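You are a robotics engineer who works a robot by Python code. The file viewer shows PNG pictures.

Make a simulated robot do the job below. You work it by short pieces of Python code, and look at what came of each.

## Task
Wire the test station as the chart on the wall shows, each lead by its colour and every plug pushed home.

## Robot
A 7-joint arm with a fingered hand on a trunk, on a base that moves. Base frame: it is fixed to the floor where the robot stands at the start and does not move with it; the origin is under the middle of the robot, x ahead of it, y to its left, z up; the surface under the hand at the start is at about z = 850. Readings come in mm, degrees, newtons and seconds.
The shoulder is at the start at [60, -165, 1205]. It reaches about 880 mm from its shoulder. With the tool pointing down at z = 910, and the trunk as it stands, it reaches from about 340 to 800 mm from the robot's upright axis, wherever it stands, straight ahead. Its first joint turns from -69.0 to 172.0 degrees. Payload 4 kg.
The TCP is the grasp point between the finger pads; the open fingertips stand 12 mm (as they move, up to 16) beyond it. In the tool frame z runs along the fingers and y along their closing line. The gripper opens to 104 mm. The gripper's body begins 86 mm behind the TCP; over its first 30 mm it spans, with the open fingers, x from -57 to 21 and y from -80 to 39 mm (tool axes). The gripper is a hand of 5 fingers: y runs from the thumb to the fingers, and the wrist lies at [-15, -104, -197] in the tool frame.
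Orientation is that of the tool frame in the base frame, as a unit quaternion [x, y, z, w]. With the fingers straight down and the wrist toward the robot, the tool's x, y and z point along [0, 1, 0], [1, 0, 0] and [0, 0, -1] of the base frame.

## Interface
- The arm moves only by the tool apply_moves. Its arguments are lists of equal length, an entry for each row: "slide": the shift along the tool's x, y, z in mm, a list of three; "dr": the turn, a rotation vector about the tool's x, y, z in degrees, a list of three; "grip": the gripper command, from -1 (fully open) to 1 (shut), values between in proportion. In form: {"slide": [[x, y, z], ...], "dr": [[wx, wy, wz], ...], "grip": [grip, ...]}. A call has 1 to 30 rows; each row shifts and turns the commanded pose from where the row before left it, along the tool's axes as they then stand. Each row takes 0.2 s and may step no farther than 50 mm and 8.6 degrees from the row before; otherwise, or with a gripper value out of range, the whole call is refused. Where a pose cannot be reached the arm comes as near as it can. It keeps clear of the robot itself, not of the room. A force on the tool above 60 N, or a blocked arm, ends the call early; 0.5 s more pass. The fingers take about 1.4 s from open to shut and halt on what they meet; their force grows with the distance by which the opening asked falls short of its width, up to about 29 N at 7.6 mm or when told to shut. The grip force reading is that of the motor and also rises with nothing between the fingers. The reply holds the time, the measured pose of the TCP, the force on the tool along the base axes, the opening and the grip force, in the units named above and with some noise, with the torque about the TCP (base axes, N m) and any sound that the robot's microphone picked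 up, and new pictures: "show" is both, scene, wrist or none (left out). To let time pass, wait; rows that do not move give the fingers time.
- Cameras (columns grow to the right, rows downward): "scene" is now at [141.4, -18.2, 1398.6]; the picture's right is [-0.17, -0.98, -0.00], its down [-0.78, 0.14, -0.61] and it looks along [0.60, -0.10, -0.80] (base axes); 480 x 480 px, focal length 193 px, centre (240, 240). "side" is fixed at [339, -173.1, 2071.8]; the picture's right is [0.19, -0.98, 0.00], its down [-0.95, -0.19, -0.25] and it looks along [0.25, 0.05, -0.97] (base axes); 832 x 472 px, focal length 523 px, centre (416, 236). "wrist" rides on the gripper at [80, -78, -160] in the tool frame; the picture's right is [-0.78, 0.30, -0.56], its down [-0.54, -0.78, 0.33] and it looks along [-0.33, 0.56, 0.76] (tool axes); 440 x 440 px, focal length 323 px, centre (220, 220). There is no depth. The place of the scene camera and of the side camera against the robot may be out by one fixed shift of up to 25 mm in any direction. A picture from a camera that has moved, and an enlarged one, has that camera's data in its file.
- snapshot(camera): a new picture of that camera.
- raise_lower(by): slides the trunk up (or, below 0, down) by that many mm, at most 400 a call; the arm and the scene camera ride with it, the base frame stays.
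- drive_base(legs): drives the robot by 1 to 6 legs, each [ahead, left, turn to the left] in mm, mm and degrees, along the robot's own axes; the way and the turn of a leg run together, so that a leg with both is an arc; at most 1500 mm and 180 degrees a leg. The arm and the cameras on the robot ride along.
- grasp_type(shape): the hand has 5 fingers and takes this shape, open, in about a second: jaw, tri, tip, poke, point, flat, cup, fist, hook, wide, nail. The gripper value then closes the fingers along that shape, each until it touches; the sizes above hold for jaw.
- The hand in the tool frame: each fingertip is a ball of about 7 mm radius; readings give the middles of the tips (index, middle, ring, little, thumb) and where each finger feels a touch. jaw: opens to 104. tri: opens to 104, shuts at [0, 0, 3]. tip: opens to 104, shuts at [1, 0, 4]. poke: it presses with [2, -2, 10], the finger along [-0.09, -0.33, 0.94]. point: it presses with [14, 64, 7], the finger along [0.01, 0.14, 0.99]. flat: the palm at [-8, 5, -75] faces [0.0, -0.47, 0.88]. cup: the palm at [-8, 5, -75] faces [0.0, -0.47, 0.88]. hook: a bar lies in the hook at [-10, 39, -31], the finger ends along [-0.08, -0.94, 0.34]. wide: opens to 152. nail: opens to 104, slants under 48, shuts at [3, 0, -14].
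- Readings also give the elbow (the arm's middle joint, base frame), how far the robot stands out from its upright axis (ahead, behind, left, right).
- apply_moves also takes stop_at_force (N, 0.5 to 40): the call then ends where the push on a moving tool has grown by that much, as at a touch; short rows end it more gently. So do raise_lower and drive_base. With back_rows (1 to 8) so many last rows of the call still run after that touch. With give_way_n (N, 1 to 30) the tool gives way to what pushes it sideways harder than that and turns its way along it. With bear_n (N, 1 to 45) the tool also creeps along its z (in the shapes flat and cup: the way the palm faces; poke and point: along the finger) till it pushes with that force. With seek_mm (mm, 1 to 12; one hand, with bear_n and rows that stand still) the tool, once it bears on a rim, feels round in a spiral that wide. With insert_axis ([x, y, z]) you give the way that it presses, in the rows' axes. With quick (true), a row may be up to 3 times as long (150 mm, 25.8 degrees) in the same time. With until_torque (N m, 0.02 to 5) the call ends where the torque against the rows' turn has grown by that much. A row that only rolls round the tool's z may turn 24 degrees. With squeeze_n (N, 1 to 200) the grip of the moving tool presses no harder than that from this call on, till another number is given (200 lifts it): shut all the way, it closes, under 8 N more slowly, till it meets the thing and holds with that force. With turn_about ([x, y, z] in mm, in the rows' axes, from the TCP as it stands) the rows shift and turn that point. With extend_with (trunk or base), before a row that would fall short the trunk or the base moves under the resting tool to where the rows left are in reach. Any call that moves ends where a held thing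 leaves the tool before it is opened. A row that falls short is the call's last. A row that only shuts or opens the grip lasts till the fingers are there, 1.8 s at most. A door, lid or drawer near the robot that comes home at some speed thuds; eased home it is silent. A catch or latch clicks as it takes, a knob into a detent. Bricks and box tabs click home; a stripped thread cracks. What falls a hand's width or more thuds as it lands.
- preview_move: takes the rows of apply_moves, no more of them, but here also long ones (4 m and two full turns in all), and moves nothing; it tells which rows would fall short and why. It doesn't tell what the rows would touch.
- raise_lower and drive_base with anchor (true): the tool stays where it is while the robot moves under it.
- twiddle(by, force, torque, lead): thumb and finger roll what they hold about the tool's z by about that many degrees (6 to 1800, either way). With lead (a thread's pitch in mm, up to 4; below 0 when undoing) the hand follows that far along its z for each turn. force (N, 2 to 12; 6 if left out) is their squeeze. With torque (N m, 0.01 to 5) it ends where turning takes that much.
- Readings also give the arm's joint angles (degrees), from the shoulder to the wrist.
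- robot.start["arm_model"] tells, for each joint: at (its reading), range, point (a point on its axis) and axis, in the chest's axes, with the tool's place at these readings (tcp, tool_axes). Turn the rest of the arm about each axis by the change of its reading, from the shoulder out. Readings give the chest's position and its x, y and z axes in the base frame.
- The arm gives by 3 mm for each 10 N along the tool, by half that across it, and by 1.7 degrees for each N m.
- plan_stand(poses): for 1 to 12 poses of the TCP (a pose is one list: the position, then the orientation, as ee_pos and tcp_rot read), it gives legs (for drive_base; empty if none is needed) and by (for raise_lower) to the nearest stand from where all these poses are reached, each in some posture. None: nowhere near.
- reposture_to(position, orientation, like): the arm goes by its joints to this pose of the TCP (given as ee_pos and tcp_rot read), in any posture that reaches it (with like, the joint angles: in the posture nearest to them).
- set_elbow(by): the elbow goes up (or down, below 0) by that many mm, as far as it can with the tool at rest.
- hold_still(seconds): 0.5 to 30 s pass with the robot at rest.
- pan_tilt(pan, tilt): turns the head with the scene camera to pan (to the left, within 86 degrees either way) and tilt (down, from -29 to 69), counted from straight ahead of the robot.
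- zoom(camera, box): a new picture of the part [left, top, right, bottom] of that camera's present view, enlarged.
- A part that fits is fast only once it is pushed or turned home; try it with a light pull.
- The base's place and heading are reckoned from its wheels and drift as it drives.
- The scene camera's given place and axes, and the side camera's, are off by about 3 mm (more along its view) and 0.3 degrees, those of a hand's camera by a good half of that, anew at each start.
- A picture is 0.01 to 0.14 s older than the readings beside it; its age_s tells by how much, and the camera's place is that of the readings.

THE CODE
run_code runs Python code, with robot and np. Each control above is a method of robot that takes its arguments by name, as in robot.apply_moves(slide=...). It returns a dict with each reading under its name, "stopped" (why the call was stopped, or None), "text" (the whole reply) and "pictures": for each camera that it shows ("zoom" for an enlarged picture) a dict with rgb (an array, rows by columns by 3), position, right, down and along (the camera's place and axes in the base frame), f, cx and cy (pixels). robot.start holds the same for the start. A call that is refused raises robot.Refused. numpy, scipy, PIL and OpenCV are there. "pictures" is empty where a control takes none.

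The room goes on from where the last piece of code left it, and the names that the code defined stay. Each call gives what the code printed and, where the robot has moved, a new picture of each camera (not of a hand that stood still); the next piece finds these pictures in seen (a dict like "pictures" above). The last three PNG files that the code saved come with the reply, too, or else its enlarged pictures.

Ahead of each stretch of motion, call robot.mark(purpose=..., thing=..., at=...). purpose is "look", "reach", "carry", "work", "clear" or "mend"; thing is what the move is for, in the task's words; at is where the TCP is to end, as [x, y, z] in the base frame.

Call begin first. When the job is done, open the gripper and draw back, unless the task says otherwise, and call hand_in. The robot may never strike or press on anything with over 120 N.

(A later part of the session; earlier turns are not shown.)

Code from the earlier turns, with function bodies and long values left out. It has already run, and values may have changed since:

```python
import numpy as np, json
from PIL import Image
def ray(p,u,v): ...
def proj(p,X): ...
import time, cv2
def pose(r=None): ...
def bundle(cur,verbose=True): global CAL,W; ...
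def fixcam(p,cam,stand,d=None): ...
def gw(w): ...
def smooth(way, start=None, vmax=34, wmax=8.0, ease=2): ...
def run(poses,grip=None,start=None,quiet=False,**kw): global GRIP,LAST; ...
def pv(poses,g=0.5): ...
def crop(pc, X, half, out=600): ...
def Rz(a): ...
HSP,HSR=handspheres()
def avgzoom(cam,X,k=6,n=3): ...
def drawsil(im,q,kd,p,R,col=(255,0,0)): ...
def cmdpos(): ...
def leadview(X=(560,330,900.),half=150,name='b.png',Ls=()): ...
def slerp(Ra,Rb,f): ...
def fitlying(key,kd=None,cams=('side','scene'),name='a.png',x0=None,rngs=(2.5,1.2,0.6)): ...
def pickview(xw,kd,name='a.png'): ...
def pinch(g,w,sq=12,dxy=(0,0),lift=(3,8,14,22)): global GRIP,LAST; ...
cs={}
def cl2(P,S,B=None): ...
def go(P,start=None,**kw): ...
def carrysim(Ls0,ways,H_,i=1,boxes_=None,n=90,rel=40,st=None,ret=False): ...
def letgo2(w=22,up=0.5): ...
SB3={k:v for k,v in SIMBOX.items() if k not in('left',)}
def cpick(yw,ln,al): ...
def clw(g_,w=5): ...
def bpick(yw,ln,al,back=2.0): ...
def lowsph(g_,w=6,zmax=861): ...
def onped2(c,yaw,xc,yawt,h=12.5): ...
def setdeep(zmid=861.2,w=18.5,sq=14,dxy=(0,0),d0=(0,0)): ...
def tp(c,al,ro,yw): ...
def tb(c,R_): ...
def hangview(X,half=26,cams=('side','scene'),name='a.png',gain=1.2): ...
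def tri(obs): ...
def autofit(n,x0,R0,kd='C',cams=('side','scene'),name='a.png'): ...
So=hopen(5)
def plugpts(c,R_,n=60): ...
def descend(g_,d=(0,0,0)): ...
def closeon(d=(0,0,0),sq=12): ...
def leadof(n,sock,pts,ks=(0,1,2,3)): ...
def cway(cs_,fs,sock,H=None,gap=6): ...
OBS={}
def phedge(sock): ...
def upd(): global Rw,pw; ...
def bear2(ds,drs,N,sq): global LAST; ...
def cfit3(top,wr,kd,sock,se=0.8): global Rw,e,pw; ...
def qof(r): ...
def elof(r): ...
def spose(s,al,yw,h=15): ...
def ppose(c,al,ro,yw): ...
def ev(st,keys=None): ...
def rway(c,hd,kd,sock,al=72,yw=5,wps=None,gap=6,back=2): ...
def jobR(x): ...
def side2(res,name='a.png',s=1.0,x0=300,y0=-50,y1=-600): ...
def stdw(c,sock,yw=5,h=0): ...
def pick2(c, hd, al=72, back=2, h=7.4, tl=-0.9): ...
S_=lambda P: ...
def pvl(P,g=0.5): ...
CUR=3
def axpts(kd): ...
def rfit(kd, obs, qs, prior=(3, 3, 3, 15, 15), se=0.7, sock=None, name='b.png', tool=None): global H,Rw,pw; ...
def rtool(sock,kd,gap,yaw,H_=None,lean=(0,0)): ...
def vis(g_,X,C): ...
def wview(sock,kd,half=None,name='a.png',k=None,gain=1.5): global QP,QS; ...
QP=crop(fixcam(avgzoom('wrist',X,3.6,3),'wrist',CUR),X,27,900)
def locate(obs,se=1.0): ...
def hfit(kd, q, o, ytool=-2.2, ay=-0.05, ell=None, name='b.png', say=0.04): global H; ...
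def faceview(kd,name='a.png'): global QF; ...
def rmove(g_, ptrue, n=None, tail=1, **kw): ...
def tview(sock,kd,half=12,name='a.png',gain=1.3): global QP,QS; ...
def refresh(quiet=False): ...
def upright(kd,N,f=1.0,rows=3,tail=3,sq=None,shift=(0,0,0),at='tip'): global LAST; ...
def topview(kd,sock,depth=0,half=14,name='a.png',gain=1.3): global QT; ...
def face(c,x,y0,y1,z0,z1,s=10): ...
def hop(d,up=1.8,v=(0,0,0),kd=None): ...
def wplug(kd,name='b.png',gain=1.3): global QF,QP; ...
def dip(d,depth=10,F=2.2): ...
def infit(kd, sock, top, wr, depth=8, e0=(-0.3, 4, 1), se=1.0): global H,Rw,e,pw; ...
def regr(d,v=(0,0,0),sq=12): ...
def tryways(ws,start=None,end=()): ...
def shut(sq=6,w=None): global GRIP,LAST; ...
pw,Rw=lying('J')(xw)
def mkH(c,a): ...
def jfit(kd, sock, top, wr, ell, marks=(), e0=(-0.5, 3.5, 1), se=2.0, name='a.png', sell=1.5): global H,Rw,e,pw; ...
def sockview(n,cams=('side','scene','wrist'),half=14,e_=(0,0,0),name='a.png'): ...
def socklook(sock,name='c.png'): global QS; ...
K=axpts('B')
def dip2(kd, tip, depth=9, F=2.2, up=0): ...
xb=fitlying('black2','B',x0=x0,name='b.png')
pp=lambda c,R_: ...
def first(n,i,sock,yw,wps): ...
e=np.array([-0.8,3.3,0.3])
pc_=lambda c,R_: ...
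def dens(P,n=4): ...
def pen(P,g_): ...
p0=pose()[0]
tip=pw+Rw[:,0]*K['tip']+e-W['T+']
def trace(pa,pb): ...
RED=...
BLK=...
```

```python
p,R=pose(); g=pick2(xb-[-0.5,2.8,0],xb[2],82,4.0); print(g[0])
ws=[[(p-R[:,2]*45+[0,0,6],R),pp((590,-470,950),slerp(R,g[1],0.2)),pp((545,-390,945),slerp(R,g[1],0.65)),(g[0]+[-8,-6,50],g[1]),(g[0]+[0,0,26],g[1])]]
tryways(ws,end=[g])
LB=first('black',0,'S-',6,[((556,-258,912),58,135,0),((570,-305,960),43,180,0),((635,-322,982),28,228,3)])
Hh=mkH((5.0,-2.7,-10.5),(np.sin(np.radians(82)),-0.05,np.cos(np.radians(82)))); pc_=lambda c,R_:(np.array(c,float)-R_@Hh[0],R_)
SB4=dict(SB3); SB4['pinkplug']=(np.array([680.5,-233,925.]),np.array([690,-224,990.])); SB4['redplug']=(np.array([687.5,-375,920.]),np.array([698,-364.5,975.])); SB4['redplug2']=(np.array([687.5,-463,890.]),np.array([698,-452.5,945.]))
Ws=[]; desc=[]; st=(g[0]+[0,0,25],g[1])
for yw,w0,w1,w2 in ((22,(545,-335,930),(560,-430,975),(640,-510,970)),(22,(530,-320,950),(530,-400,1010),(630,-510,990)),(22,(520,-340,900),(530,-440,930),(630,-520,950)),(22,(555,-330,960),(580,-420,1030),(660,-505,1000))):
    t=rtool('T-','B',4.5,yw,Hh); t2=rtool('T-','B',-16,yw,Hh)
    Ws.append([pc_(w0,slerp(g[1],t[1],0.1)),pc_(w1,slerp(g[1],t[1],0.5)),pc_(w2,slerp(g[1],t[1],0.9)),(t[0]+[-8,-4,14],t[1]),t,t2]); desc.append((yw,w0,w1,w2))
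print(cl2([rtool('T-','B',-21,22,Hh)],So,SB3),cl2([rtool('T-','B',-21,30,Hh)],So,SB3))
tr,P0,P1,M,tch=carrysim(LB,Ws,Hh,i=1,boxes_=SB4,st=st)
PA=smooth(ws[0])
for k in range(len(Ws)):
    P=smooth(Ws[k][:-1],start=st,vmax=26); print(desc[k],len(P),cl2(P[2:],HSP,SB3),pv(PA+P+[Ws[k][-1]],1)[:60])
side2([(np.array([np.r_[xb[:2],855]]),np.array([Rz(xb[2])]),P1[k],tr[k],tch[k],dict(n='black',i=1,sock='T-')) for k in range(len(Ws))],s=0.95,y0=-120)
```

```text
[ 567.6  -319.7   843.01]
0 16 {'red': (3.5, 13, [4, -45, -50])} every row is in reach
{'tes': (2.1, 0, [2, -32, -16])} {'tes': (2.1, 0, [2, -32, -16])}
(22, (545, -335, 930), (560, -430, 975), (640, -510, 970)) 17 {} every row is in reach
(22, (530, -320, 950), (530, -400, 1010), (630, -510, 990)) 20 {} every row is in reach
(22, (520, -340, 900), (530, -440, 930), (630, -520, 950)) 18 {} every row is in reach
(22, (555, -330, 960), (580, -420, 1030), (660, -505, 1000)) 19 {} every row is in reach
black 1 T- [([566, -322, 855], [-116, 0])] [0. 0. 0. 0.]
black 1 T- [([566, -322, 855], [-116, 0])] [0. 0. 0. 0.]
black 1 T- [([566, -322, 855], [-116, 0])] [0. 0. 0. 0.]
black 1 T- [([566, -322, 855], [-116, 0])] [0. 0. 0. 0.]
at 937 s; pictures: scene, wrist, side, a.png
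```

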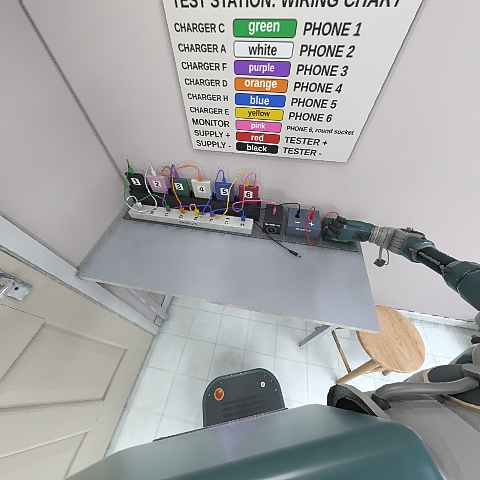

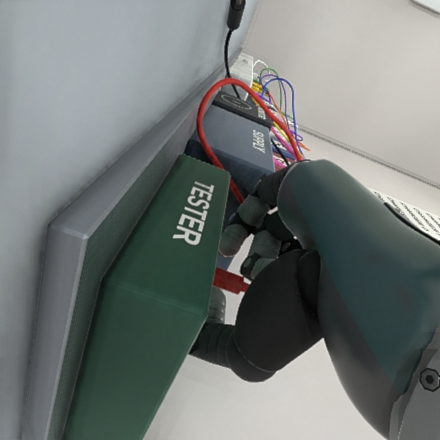

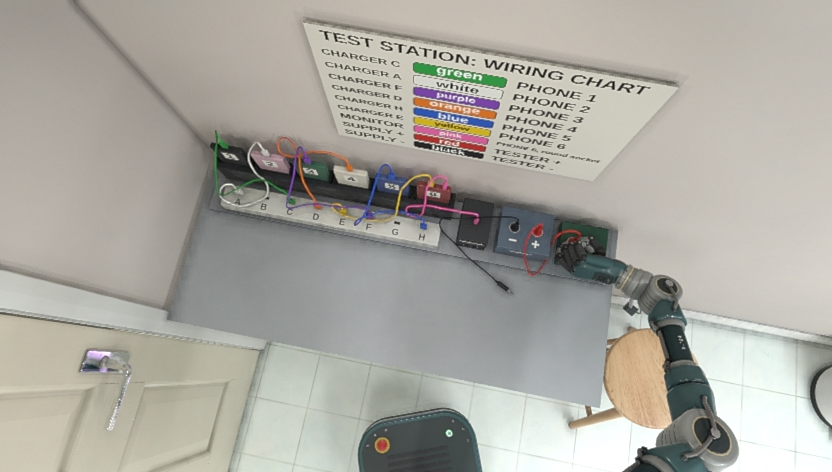

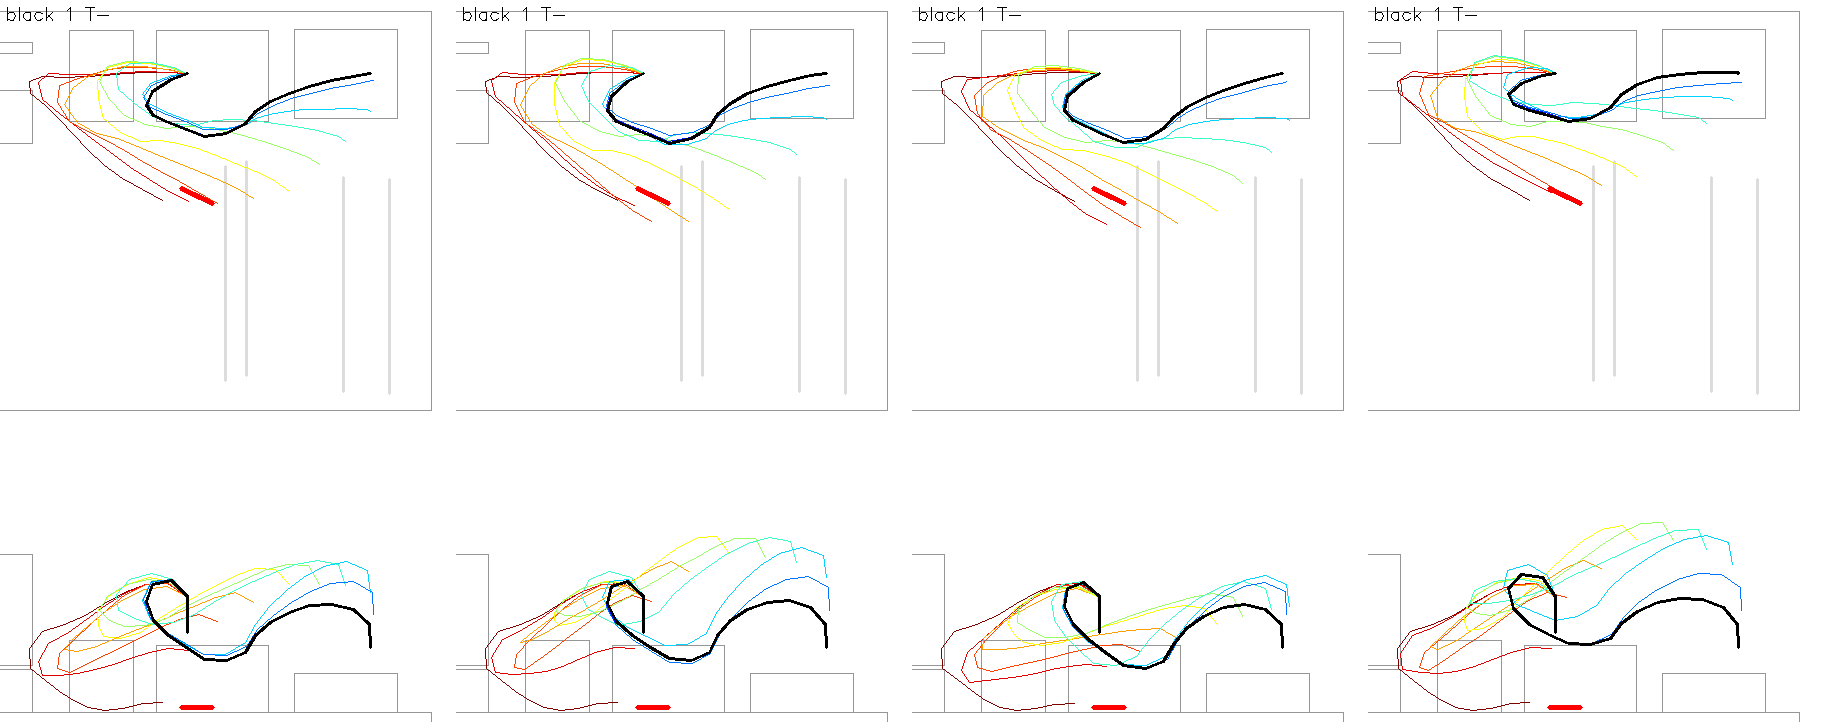

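```python
g=pick2(xb-[-0.5,2.8,0],xb[2],82,5.0); ws[0][2]=pp((540,-390,947),slerp(R,g[1],0.65)); ws[0][3]=(g[0]+[-12,-4,50],g[1]); ws[0][4]=(g[0]+[0,0,26],g[1])
P=smooth(ws[0]); print(cl2(P[2:],So,SB3))
robot.mark(purpose='reach',thing='black lead, second plug',at=g[0].round().tolist())
r=go(P+[P[-1]],grip=gw(20))
refresh(); xw2=fitlying('black2','B',cams=('wrist',),x0=xb-[-0.5,2.8,0],name='b.png'); pickview(xw2,'B')
```

```text
{'red': (3.9, 13, [4, -45, -50])}
t 941.1 p [566.3, -321.2, 870.0] F [0.4, -0.1, -0.4] T [0.03, -0.05, 0.0] w 20.0 ff 0.0 q [55, 41, -62, 60, -84, 105, 66] el [413, -495, 1125]
   > joints allow a turn about the tool's z of: [90.0, -250.0]
   tips [3.3, 17.2, -12.8] [2.7, -17.9, -15.1]
   err [-1.74 -2.4   0.99] [-0.    0.1   0.39]
pose moved [ 0.4  1.4 -1. ] [-0.07 -0.11  0.01]
black2 [ 567.64 -322.66 -116.72] was [ 566.9  -324.36 -116.14] fit 0.72
at 941 s; pictures: scene, wrist, side, b.png, a.png
```

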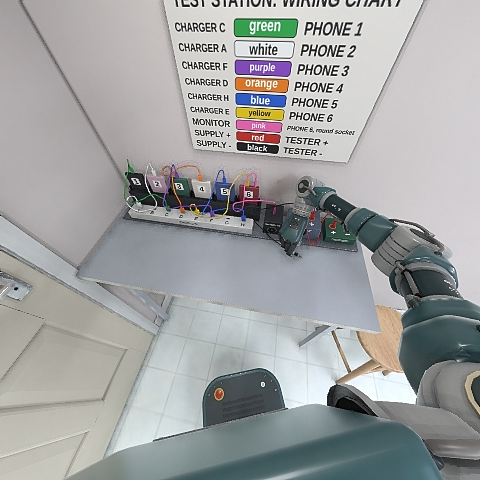

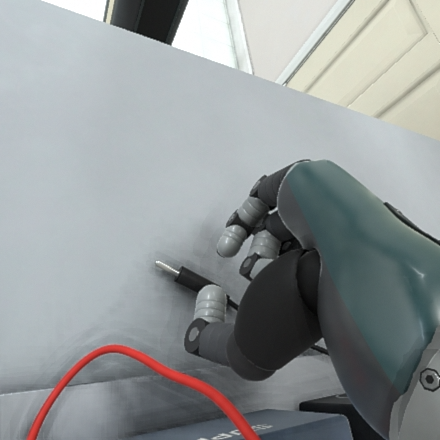

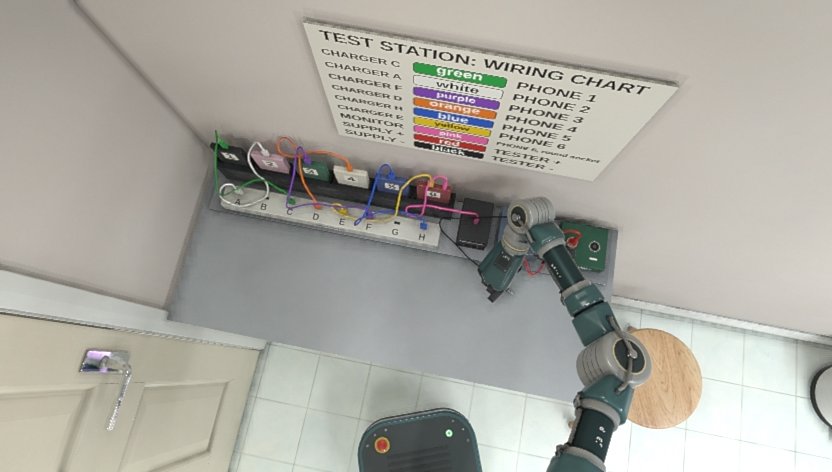

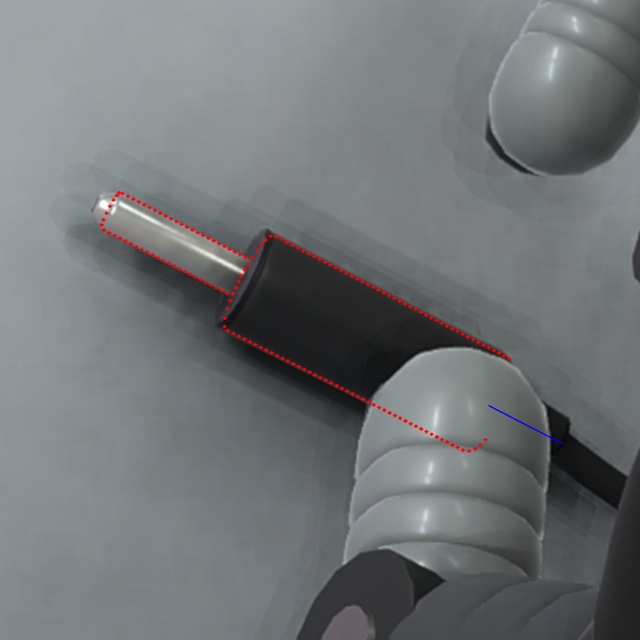

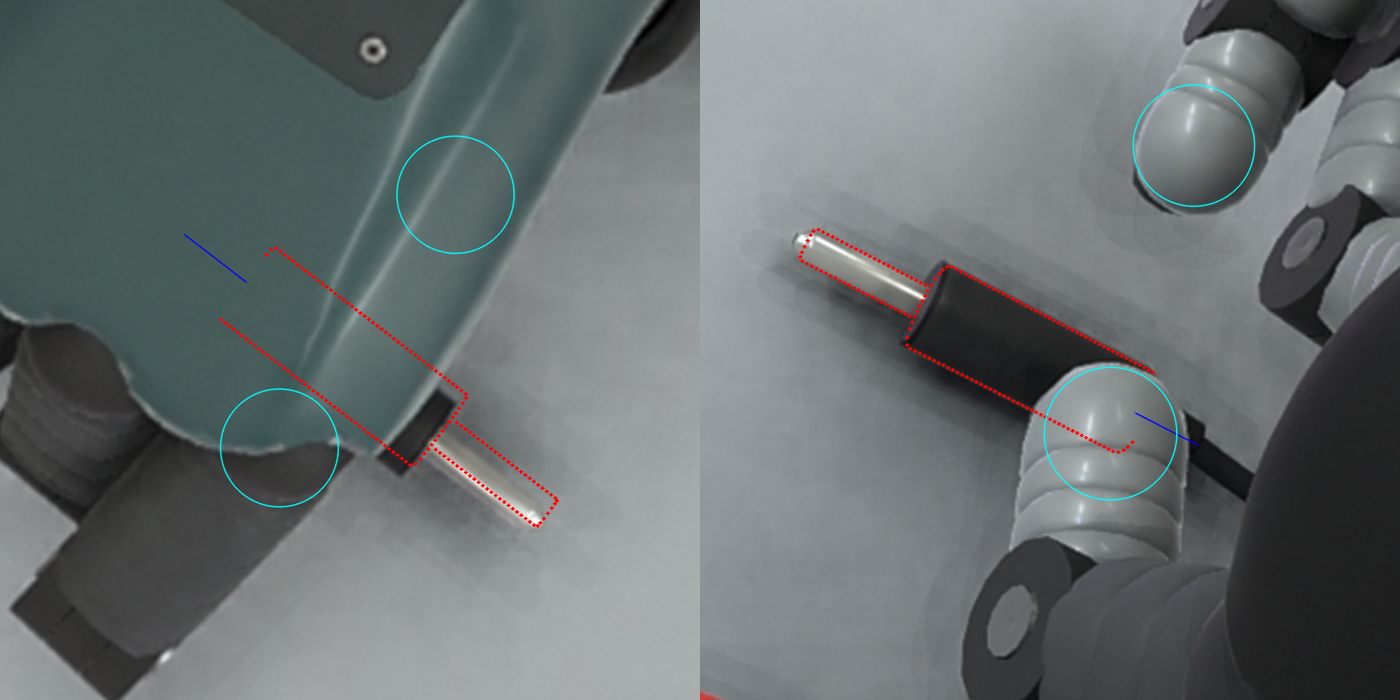

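```python
xw=xw2; g=pick2(xw,xw[2],82,4.0)
robot.mark(purpose='reach',thing='black lead, second plug',at=g[0].round().tolist())
p,R=pinch(g,20,sq=6,dxy=(-1.5,0.75),lift=None); pc=cmdpos()
robot.mark(purpose='carry',thing='black lead, second plug to TESTER -',at=[703,-506,926])
r=run([(pc+[0,0,h],R) for h in (0,3,9,17,25)],start=(pc,R),squeeze_n=10)
refresh(); H=mkH((5.4,-2.7,-10.8),(0.99,-0.05,0.14)); upd(); wplug('B')
```

```text
t 943.5 p [568.5, -318.7, 842.8] F [-0.1, 0.7, 0.2] T [0.01, -0.01, 0.0] w 20.3 ff 0.1 q [54, 39, -62, 56, -85, 102, 64] el [412, -485, 1115]
   > joints allow a turn about the tool's z of: [90.0, -260.0]
   > stopped in row 8: the force on the tool changed by as much as was asked; the commanded pose now lies on the row's line, as far along as the tool got
   tips [3.0, 16.9, -13.8] [2.7, -17.9, -15.1]
   err [ 1.61 -1.45  2.29] [-0.1   0.14 -0.11]
t 945.8 p [567.6, -317.0, 842.9] F [-0.3, 0.2, 4.9] T [0.02, 0.05, 0.03] w 6.3 ff 6.0 q [54, 38, -62, 55, -85, 102, 63] el [411, -483, 1114]
   > mean force: [0.23, -0.03, 2.5]
   > touch: [[3.4, 5.3, -11.4], -, -, -, [2.9, -6.9, -13.9]]
   > joints allow a turn about the tool's z of: [90.0, -260.0]
   tips [3.9, 8.9, -13.8] [3.1, -11.9, -17.2]
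t 947.2 p [566.7, -317.5, 865.6] F [0.1, 0.1, -0.3] T [0.0, -0.01, -0.02] w 4.4 ff 10.0 q [55, 40, -62, 59, -84, 104, 66] el [411, -494, 1123]
   > touch: [[2.6, 4.3, -12.2], -, -, -, [2.5, -5.7, -14.2]]
   > joints allow a turn about the tool's z of: [90.0, -250.0]
   tips [4.3, 7.7, -12.2] [2.1, -12.0, -16.2]
   err [-1.44  0.34 -0.18] [-0.05 -0.16 -0.09]
pose moved [1.9 2.2 0.1] [-0.02 -0.03  0.06]
at 947 s; pictures: scene, wrist, side, b.png
```

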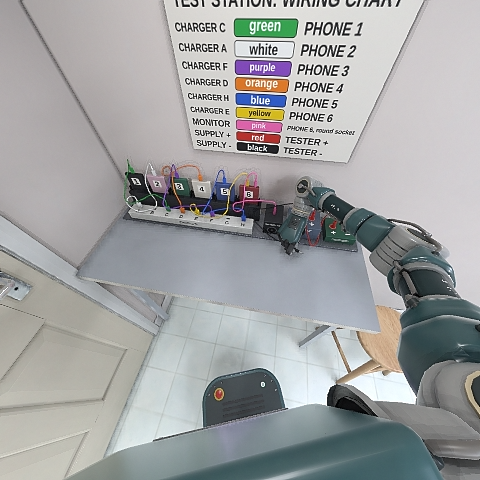

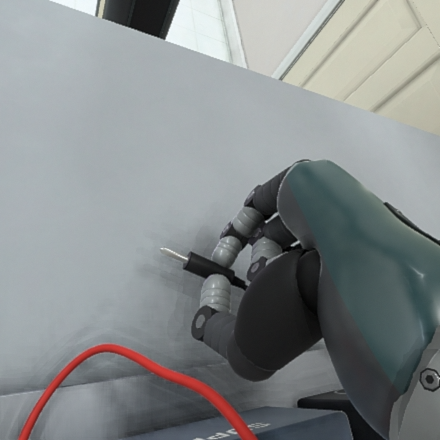

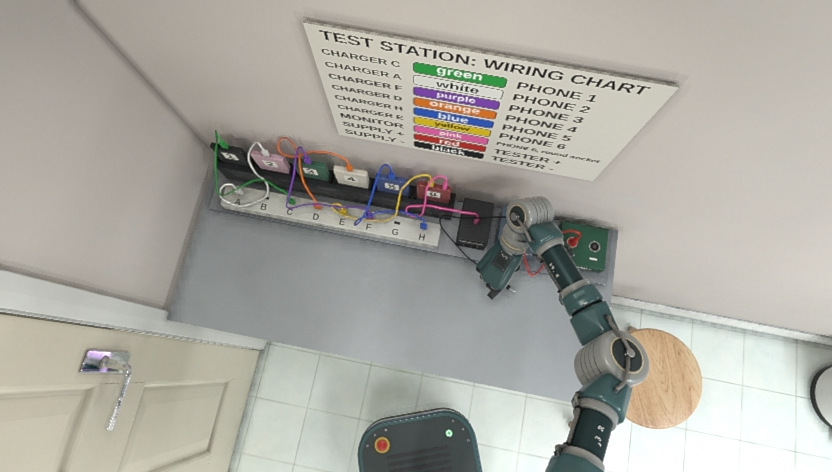

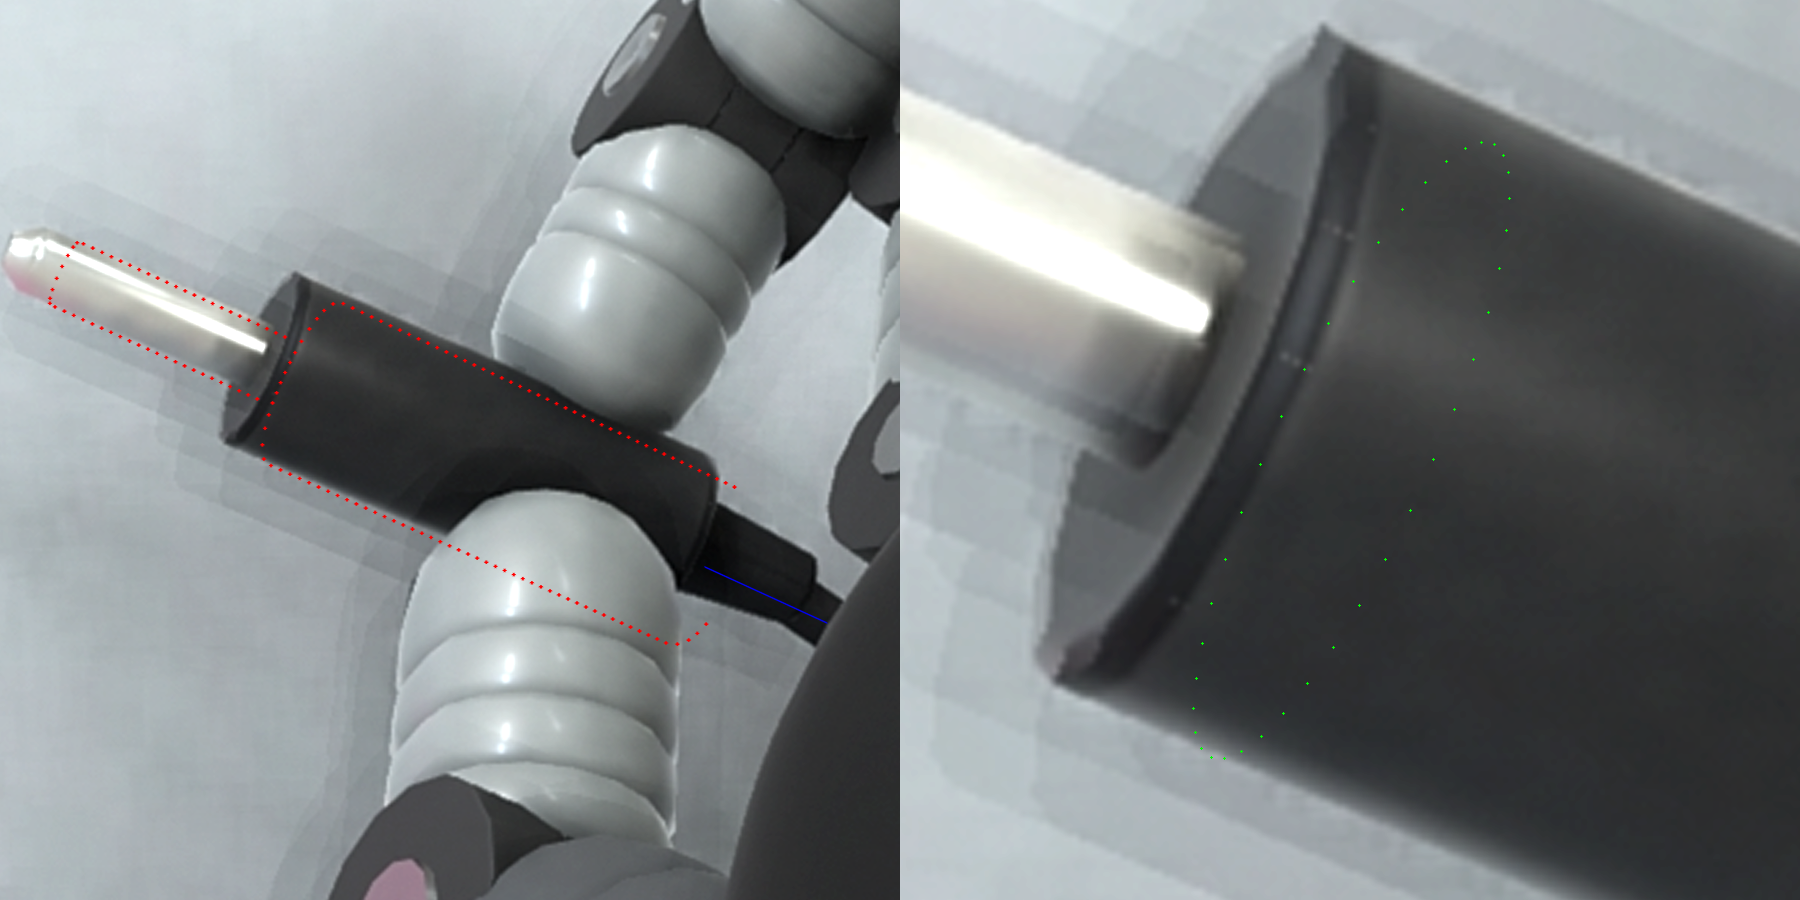

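```python
hfit('B',QP,dict(tip=(6,255),front=(260,357),rear=(680,535)),ytool=-2.4,ell=13.0,say=0.1)
p,R=pose(); pc_=lambda c,R_:(np.array(c,float)-R_@H[0],R_)
e=np.array([-0.2,3.0,-0.6]); yw=25; gE=rtool('T-','B',4.5,yw); gE=(gE[0]-e,gE[1])
way=[pc_((542,-332,935),slerp(R,gE[1],0.1)),pc_((552,-425,990),slerp(R,gE[1],0.5)),pc_((638,-510,978),slerp(R,gE[1],0.9)),(gE[0]+[-8,-4,14],gE[1]),gE]
P=smooth(way,vmax=26); print(len(P),cl2(P[2:],HSP,SB3),cl2([rtool('T-','B',-21,yw)],So,SB3),pv(P+[(gE[0]-[0,0,26],gE[1])],1))
robot.mark(purpose='carry',thing='black lead, second plug to TESTER -',at=gE[0].round().tolist())
P1_=smooth(way[:2],vmax=26); r=go(P1_); refresh(); upd(); leadview((650,-330,940),170)
```

```text
H [  8.31  -2.5  -11.28] [ 0.98 -0.07  0.17] face angle 11.4 res [-0.3 -0.5  1.2  1.5 -0.5 -0.5 -0.3 -0.2 -1. ]
18 {} {'tes': (4.7, 0, [2, -32, -16])} every row is in reach
t 949.7 p [560.4, -415.9, 985.1] F [0.9, 0.3, -1.6] T [0.03, 0.01, 0.0] w 4.4 ff 9.9 q [26, 89, -43, 99, -46, 58, 42] el [268, -689, 1256]
   > touch: [[3.7, 4.3, -12.7], -, -, -, [3.0, -6.1, -14.3]]
   > joints allow a turn about the tool's z of: [150.0, -170.0]
   tips [4.3, 7.7, -12.2] [2.1, -12.0, -16.2]
   err [ 0.12 -1.62 -0.52] [0.23 0.08 0.3 ]
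pose moved [-0.5  0.6 -0.8] [-0.02 -0.08 -0.22]
at 950 s; pictures: scene, wrist, side, b.png
```

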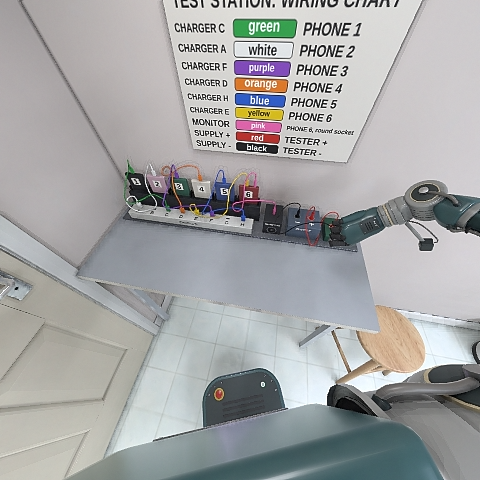

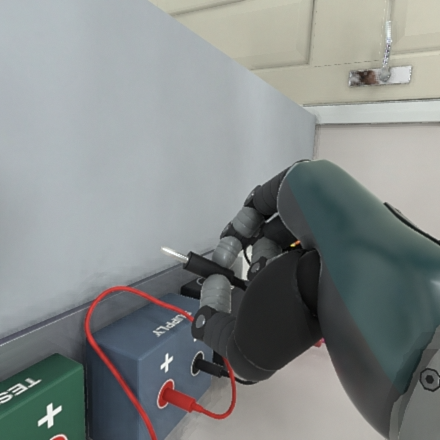

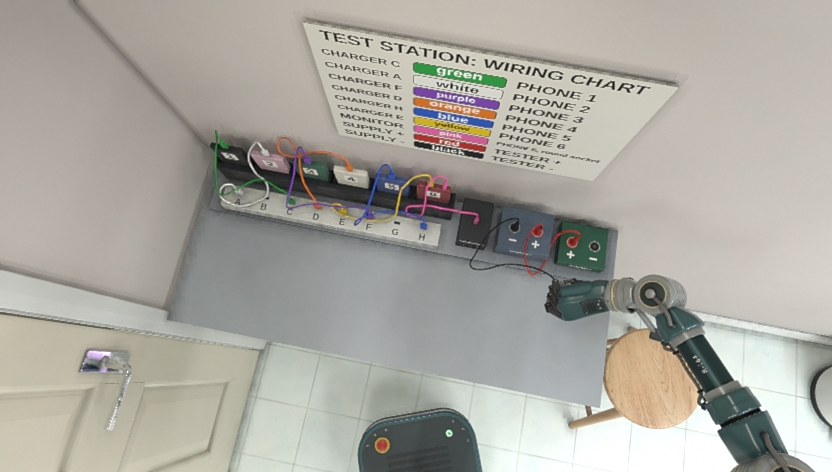

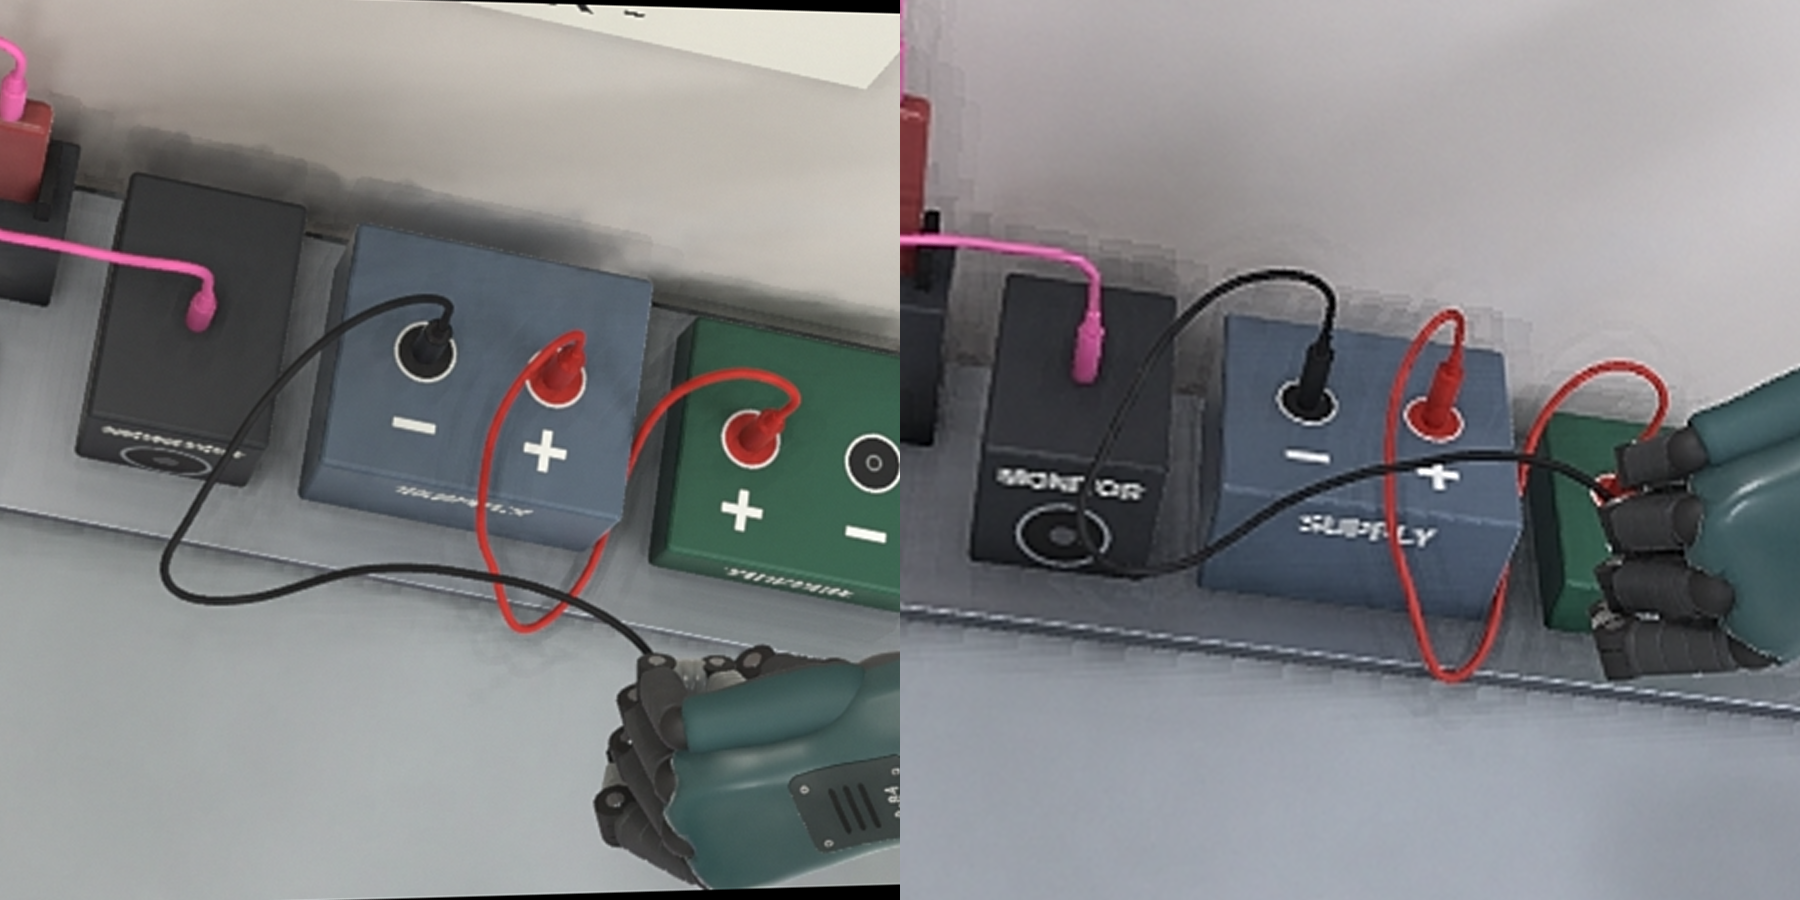

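```python
o=[]
for s in ('S+','S-'):
    X=W[s]-e+[0,0,6]; q=crop(fixcam(avgzoom('wrist',X,6,3),'wrist',CUR),X,18,700); o.append(cv2.convertScaleAbs(q['rgb'],alpha=1.5))
VS=np.hstack(o)
sockview('T-',cams=('side',),name='d.png'); VT=np.array(Image.open('d.png'))
P=smooth(way[2:],vmax=24); r=go(P+[P[-1]])
refresh(); upd(); wplug('B'); tip=pw+Rw[:,0]*K['tip']+e-W['T-']; print(tip); topview('B','T-',-tip[2]); socklook('T-')
```

```text
t 952.2 p [702.9, -506.8, 933.7] F [-0.2, 0.2, 0.6] T [-0.02, -0.02, 0.0] w 4.3 ff 10.0 q [25, 69, -54, 52, 9, 67, -24] el [302, -648, 1151]
   > touch: [[3.1, 4.0, -12.5], -, -, -, [2.8, -5.8, -13.3]]
   > joints allow a turn about the tool's z of: [200.0, -80.0]
   tips [4.3, 7.7, -12.2] [2.1, -12.0, -16.2]
   err [-0.95 -1.11  1.82] [-0.09 -0.09 -0.01]
pose moved [ 0.6  1.4 -0.1] [-0.07  0.04 -0.1 ]
[-0.33  0.23  6.23]
cam [ 577. -650.  877.] socket at [439. 474.]
at 952 s; pictures: scene, wrist, side, b.png, a.png, c.png
```

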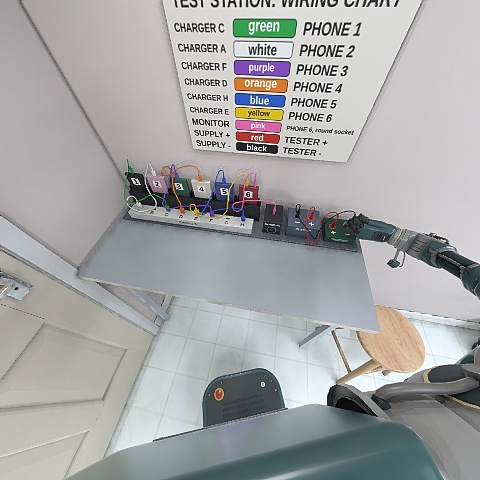

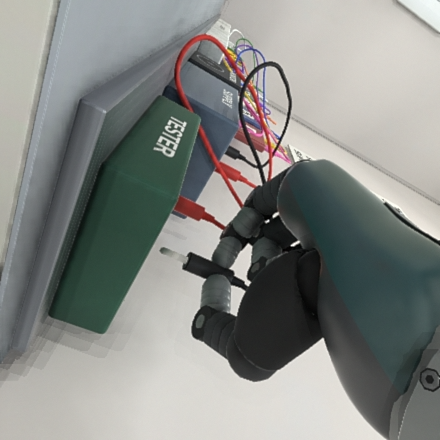

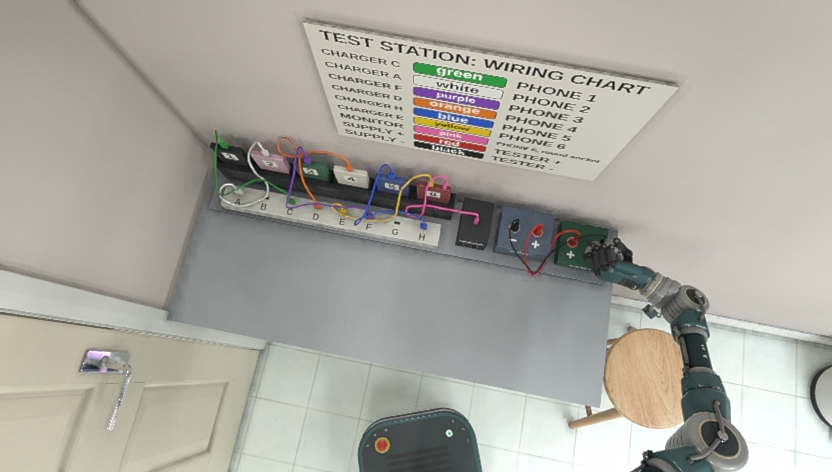

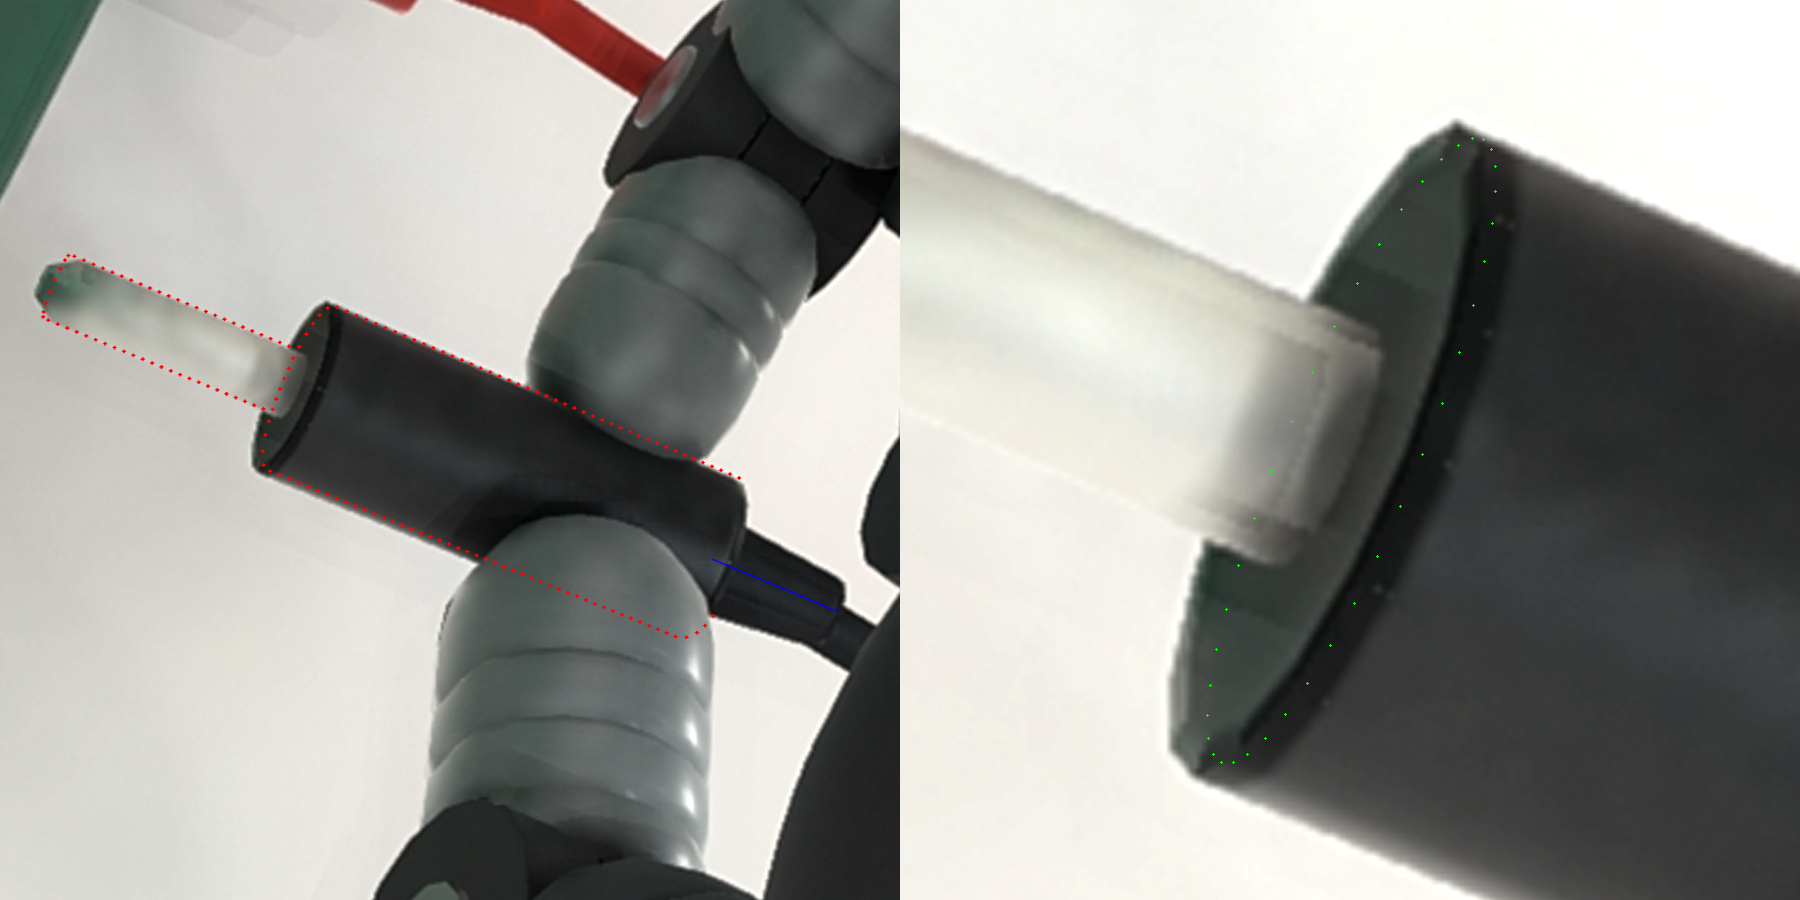

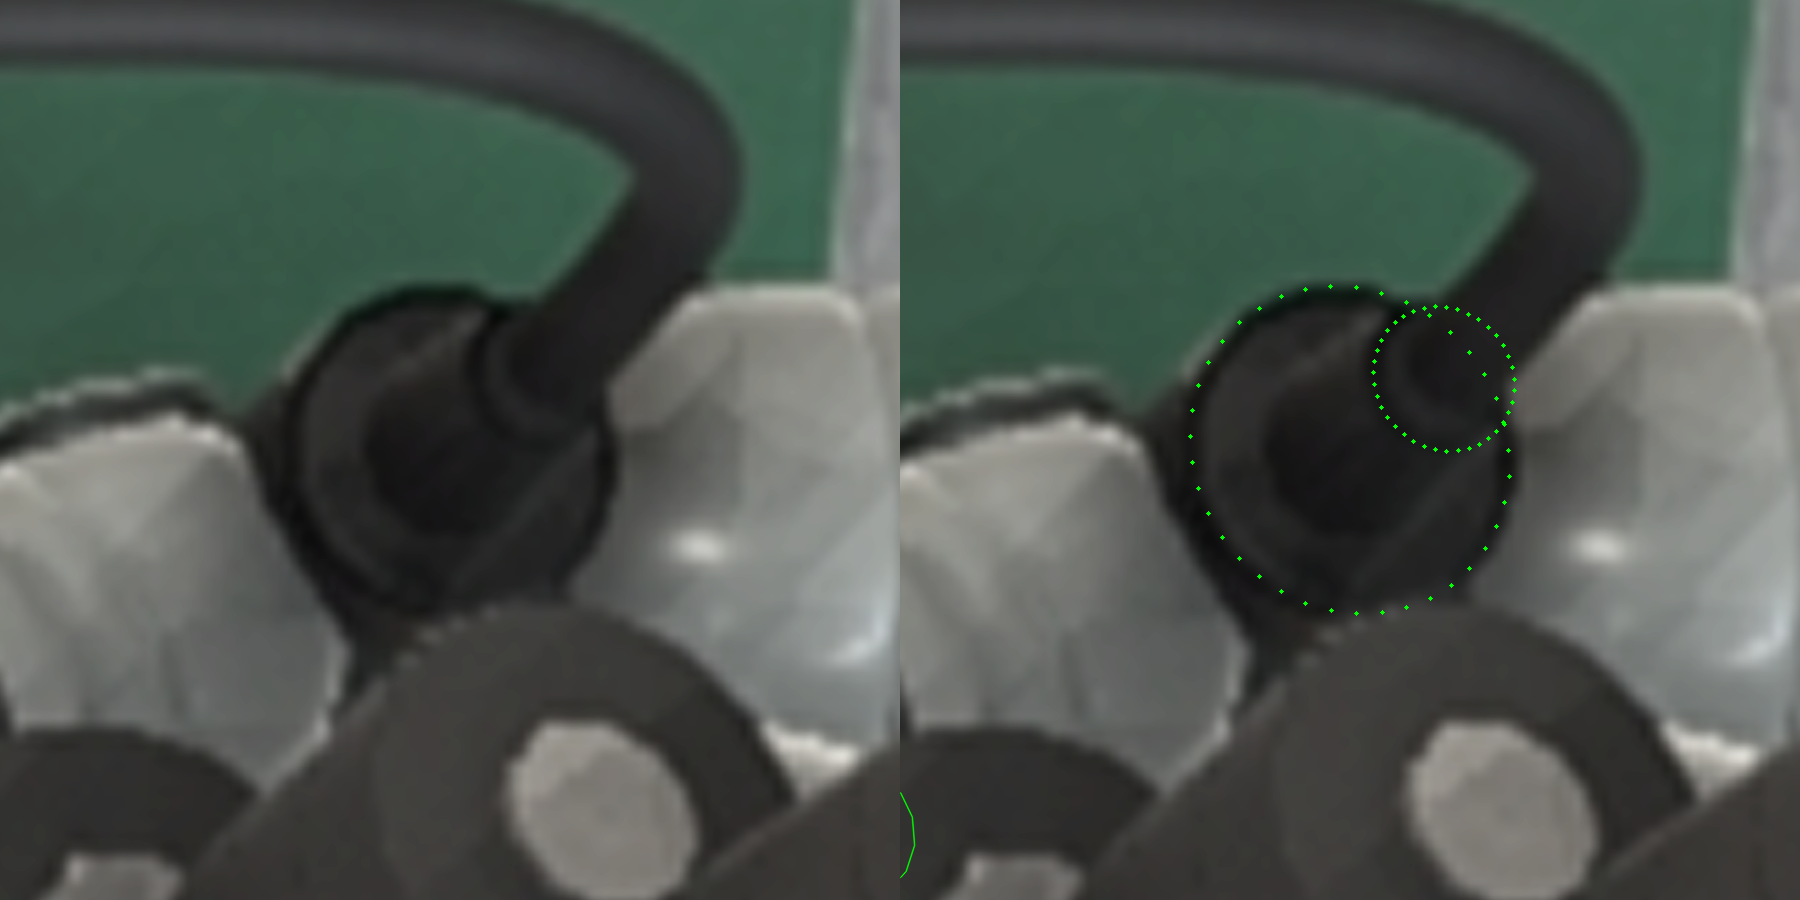

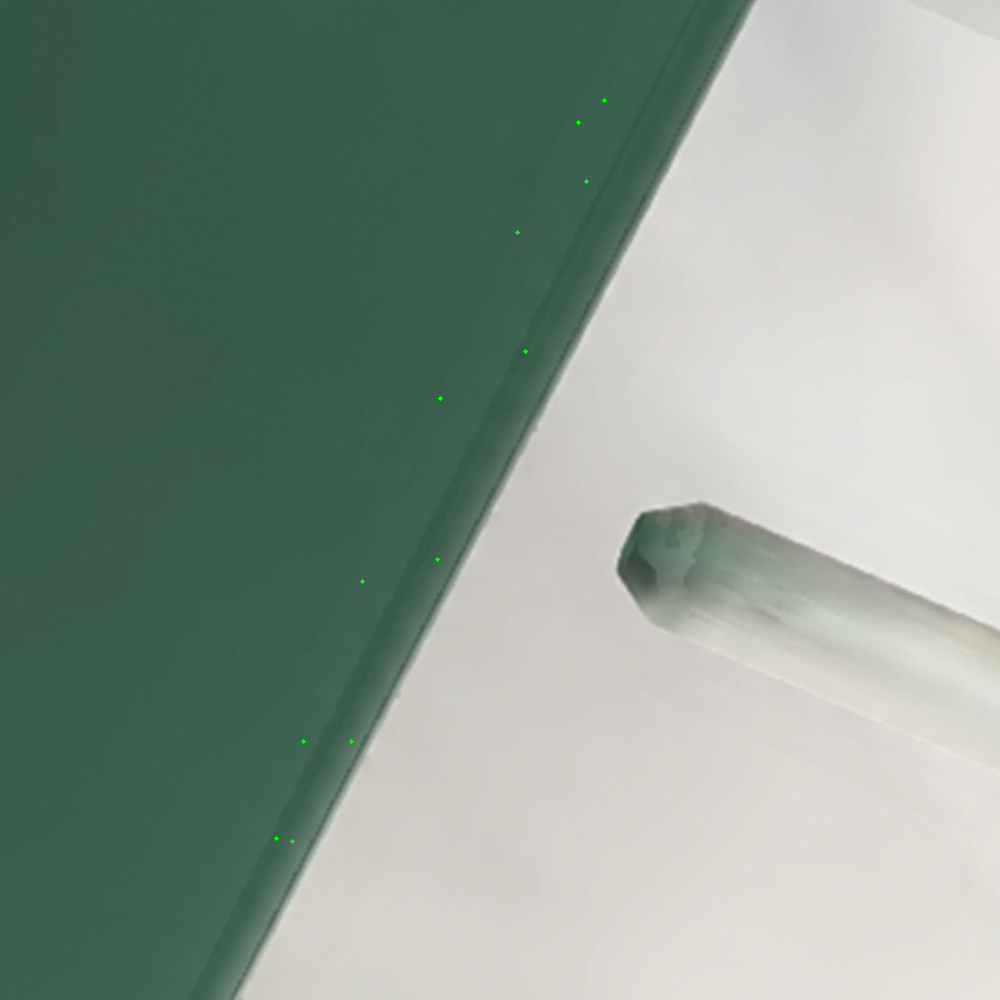

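```python
Rv=np.c_[[0,0,-1.],[0,1,0],[1,0,0]]; cr=W['T+']+[0,0,14.2]
QM=crop(fixcam(avgzoom('wrist',cr-e+[0,0,6],6,4),'wrist',CUR),cr-e+[0,0,6],15,900); im=cv2.convertScaleAbs(QM['rgb'],alpha=1.3); drawsil(im,QM,'B',cr-e,Rv,col=(0,255,0)); Image.fromarray(im).save('a.png'); print(proj(QM,cr-e+[0,0,14]))
Image.fromarray(np.hstack([VS,cv2.resize(VT,(700,700))])).save('b.png')
```

```text
[663.64 550.3 ]
at 952 s; pictures: a.png
```

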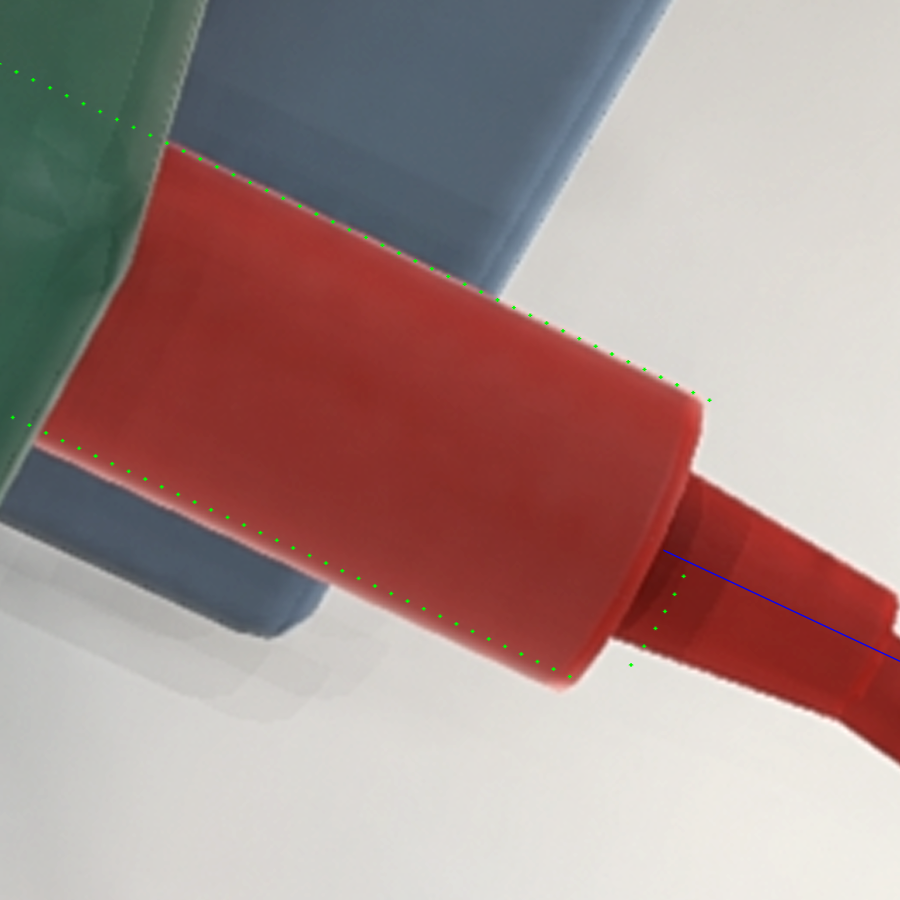

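```python
tip=jfit('B','T-',dict(rear=(449,449),rel=(543,370)),dict(tip=(40,281),front=(292,387),rear=(708,562)),13.5,[(QM,cr+[0,0,14],(633.5,546))],e0=e.copy(),se=1.5); print(pose()[0],cmdpos())
Image.fromarray(np.hstack([VS,cv2.resize(VT,(700,700))])).save('c.png')
```

```text
tip-sock [-0.98 -0.23  6.95] lean [-1.  -0.8] e [-0.3  3.2  0.4] in tool [  8.61  -2.87 -11.34] [ 0.99 -0.08  0.15] res [ 0.2 -0.2 -0.4  0.4  0.  -0.2  0.9  0.5 -1.   0.2  0.1 -0.4 -0.1  0.1  0.7 -0.7]
[ 703.5  -505.37  933.6 ] [ 703.62 -507.09  934.02]
at 952 s; pictures: scene, wrist, side
```

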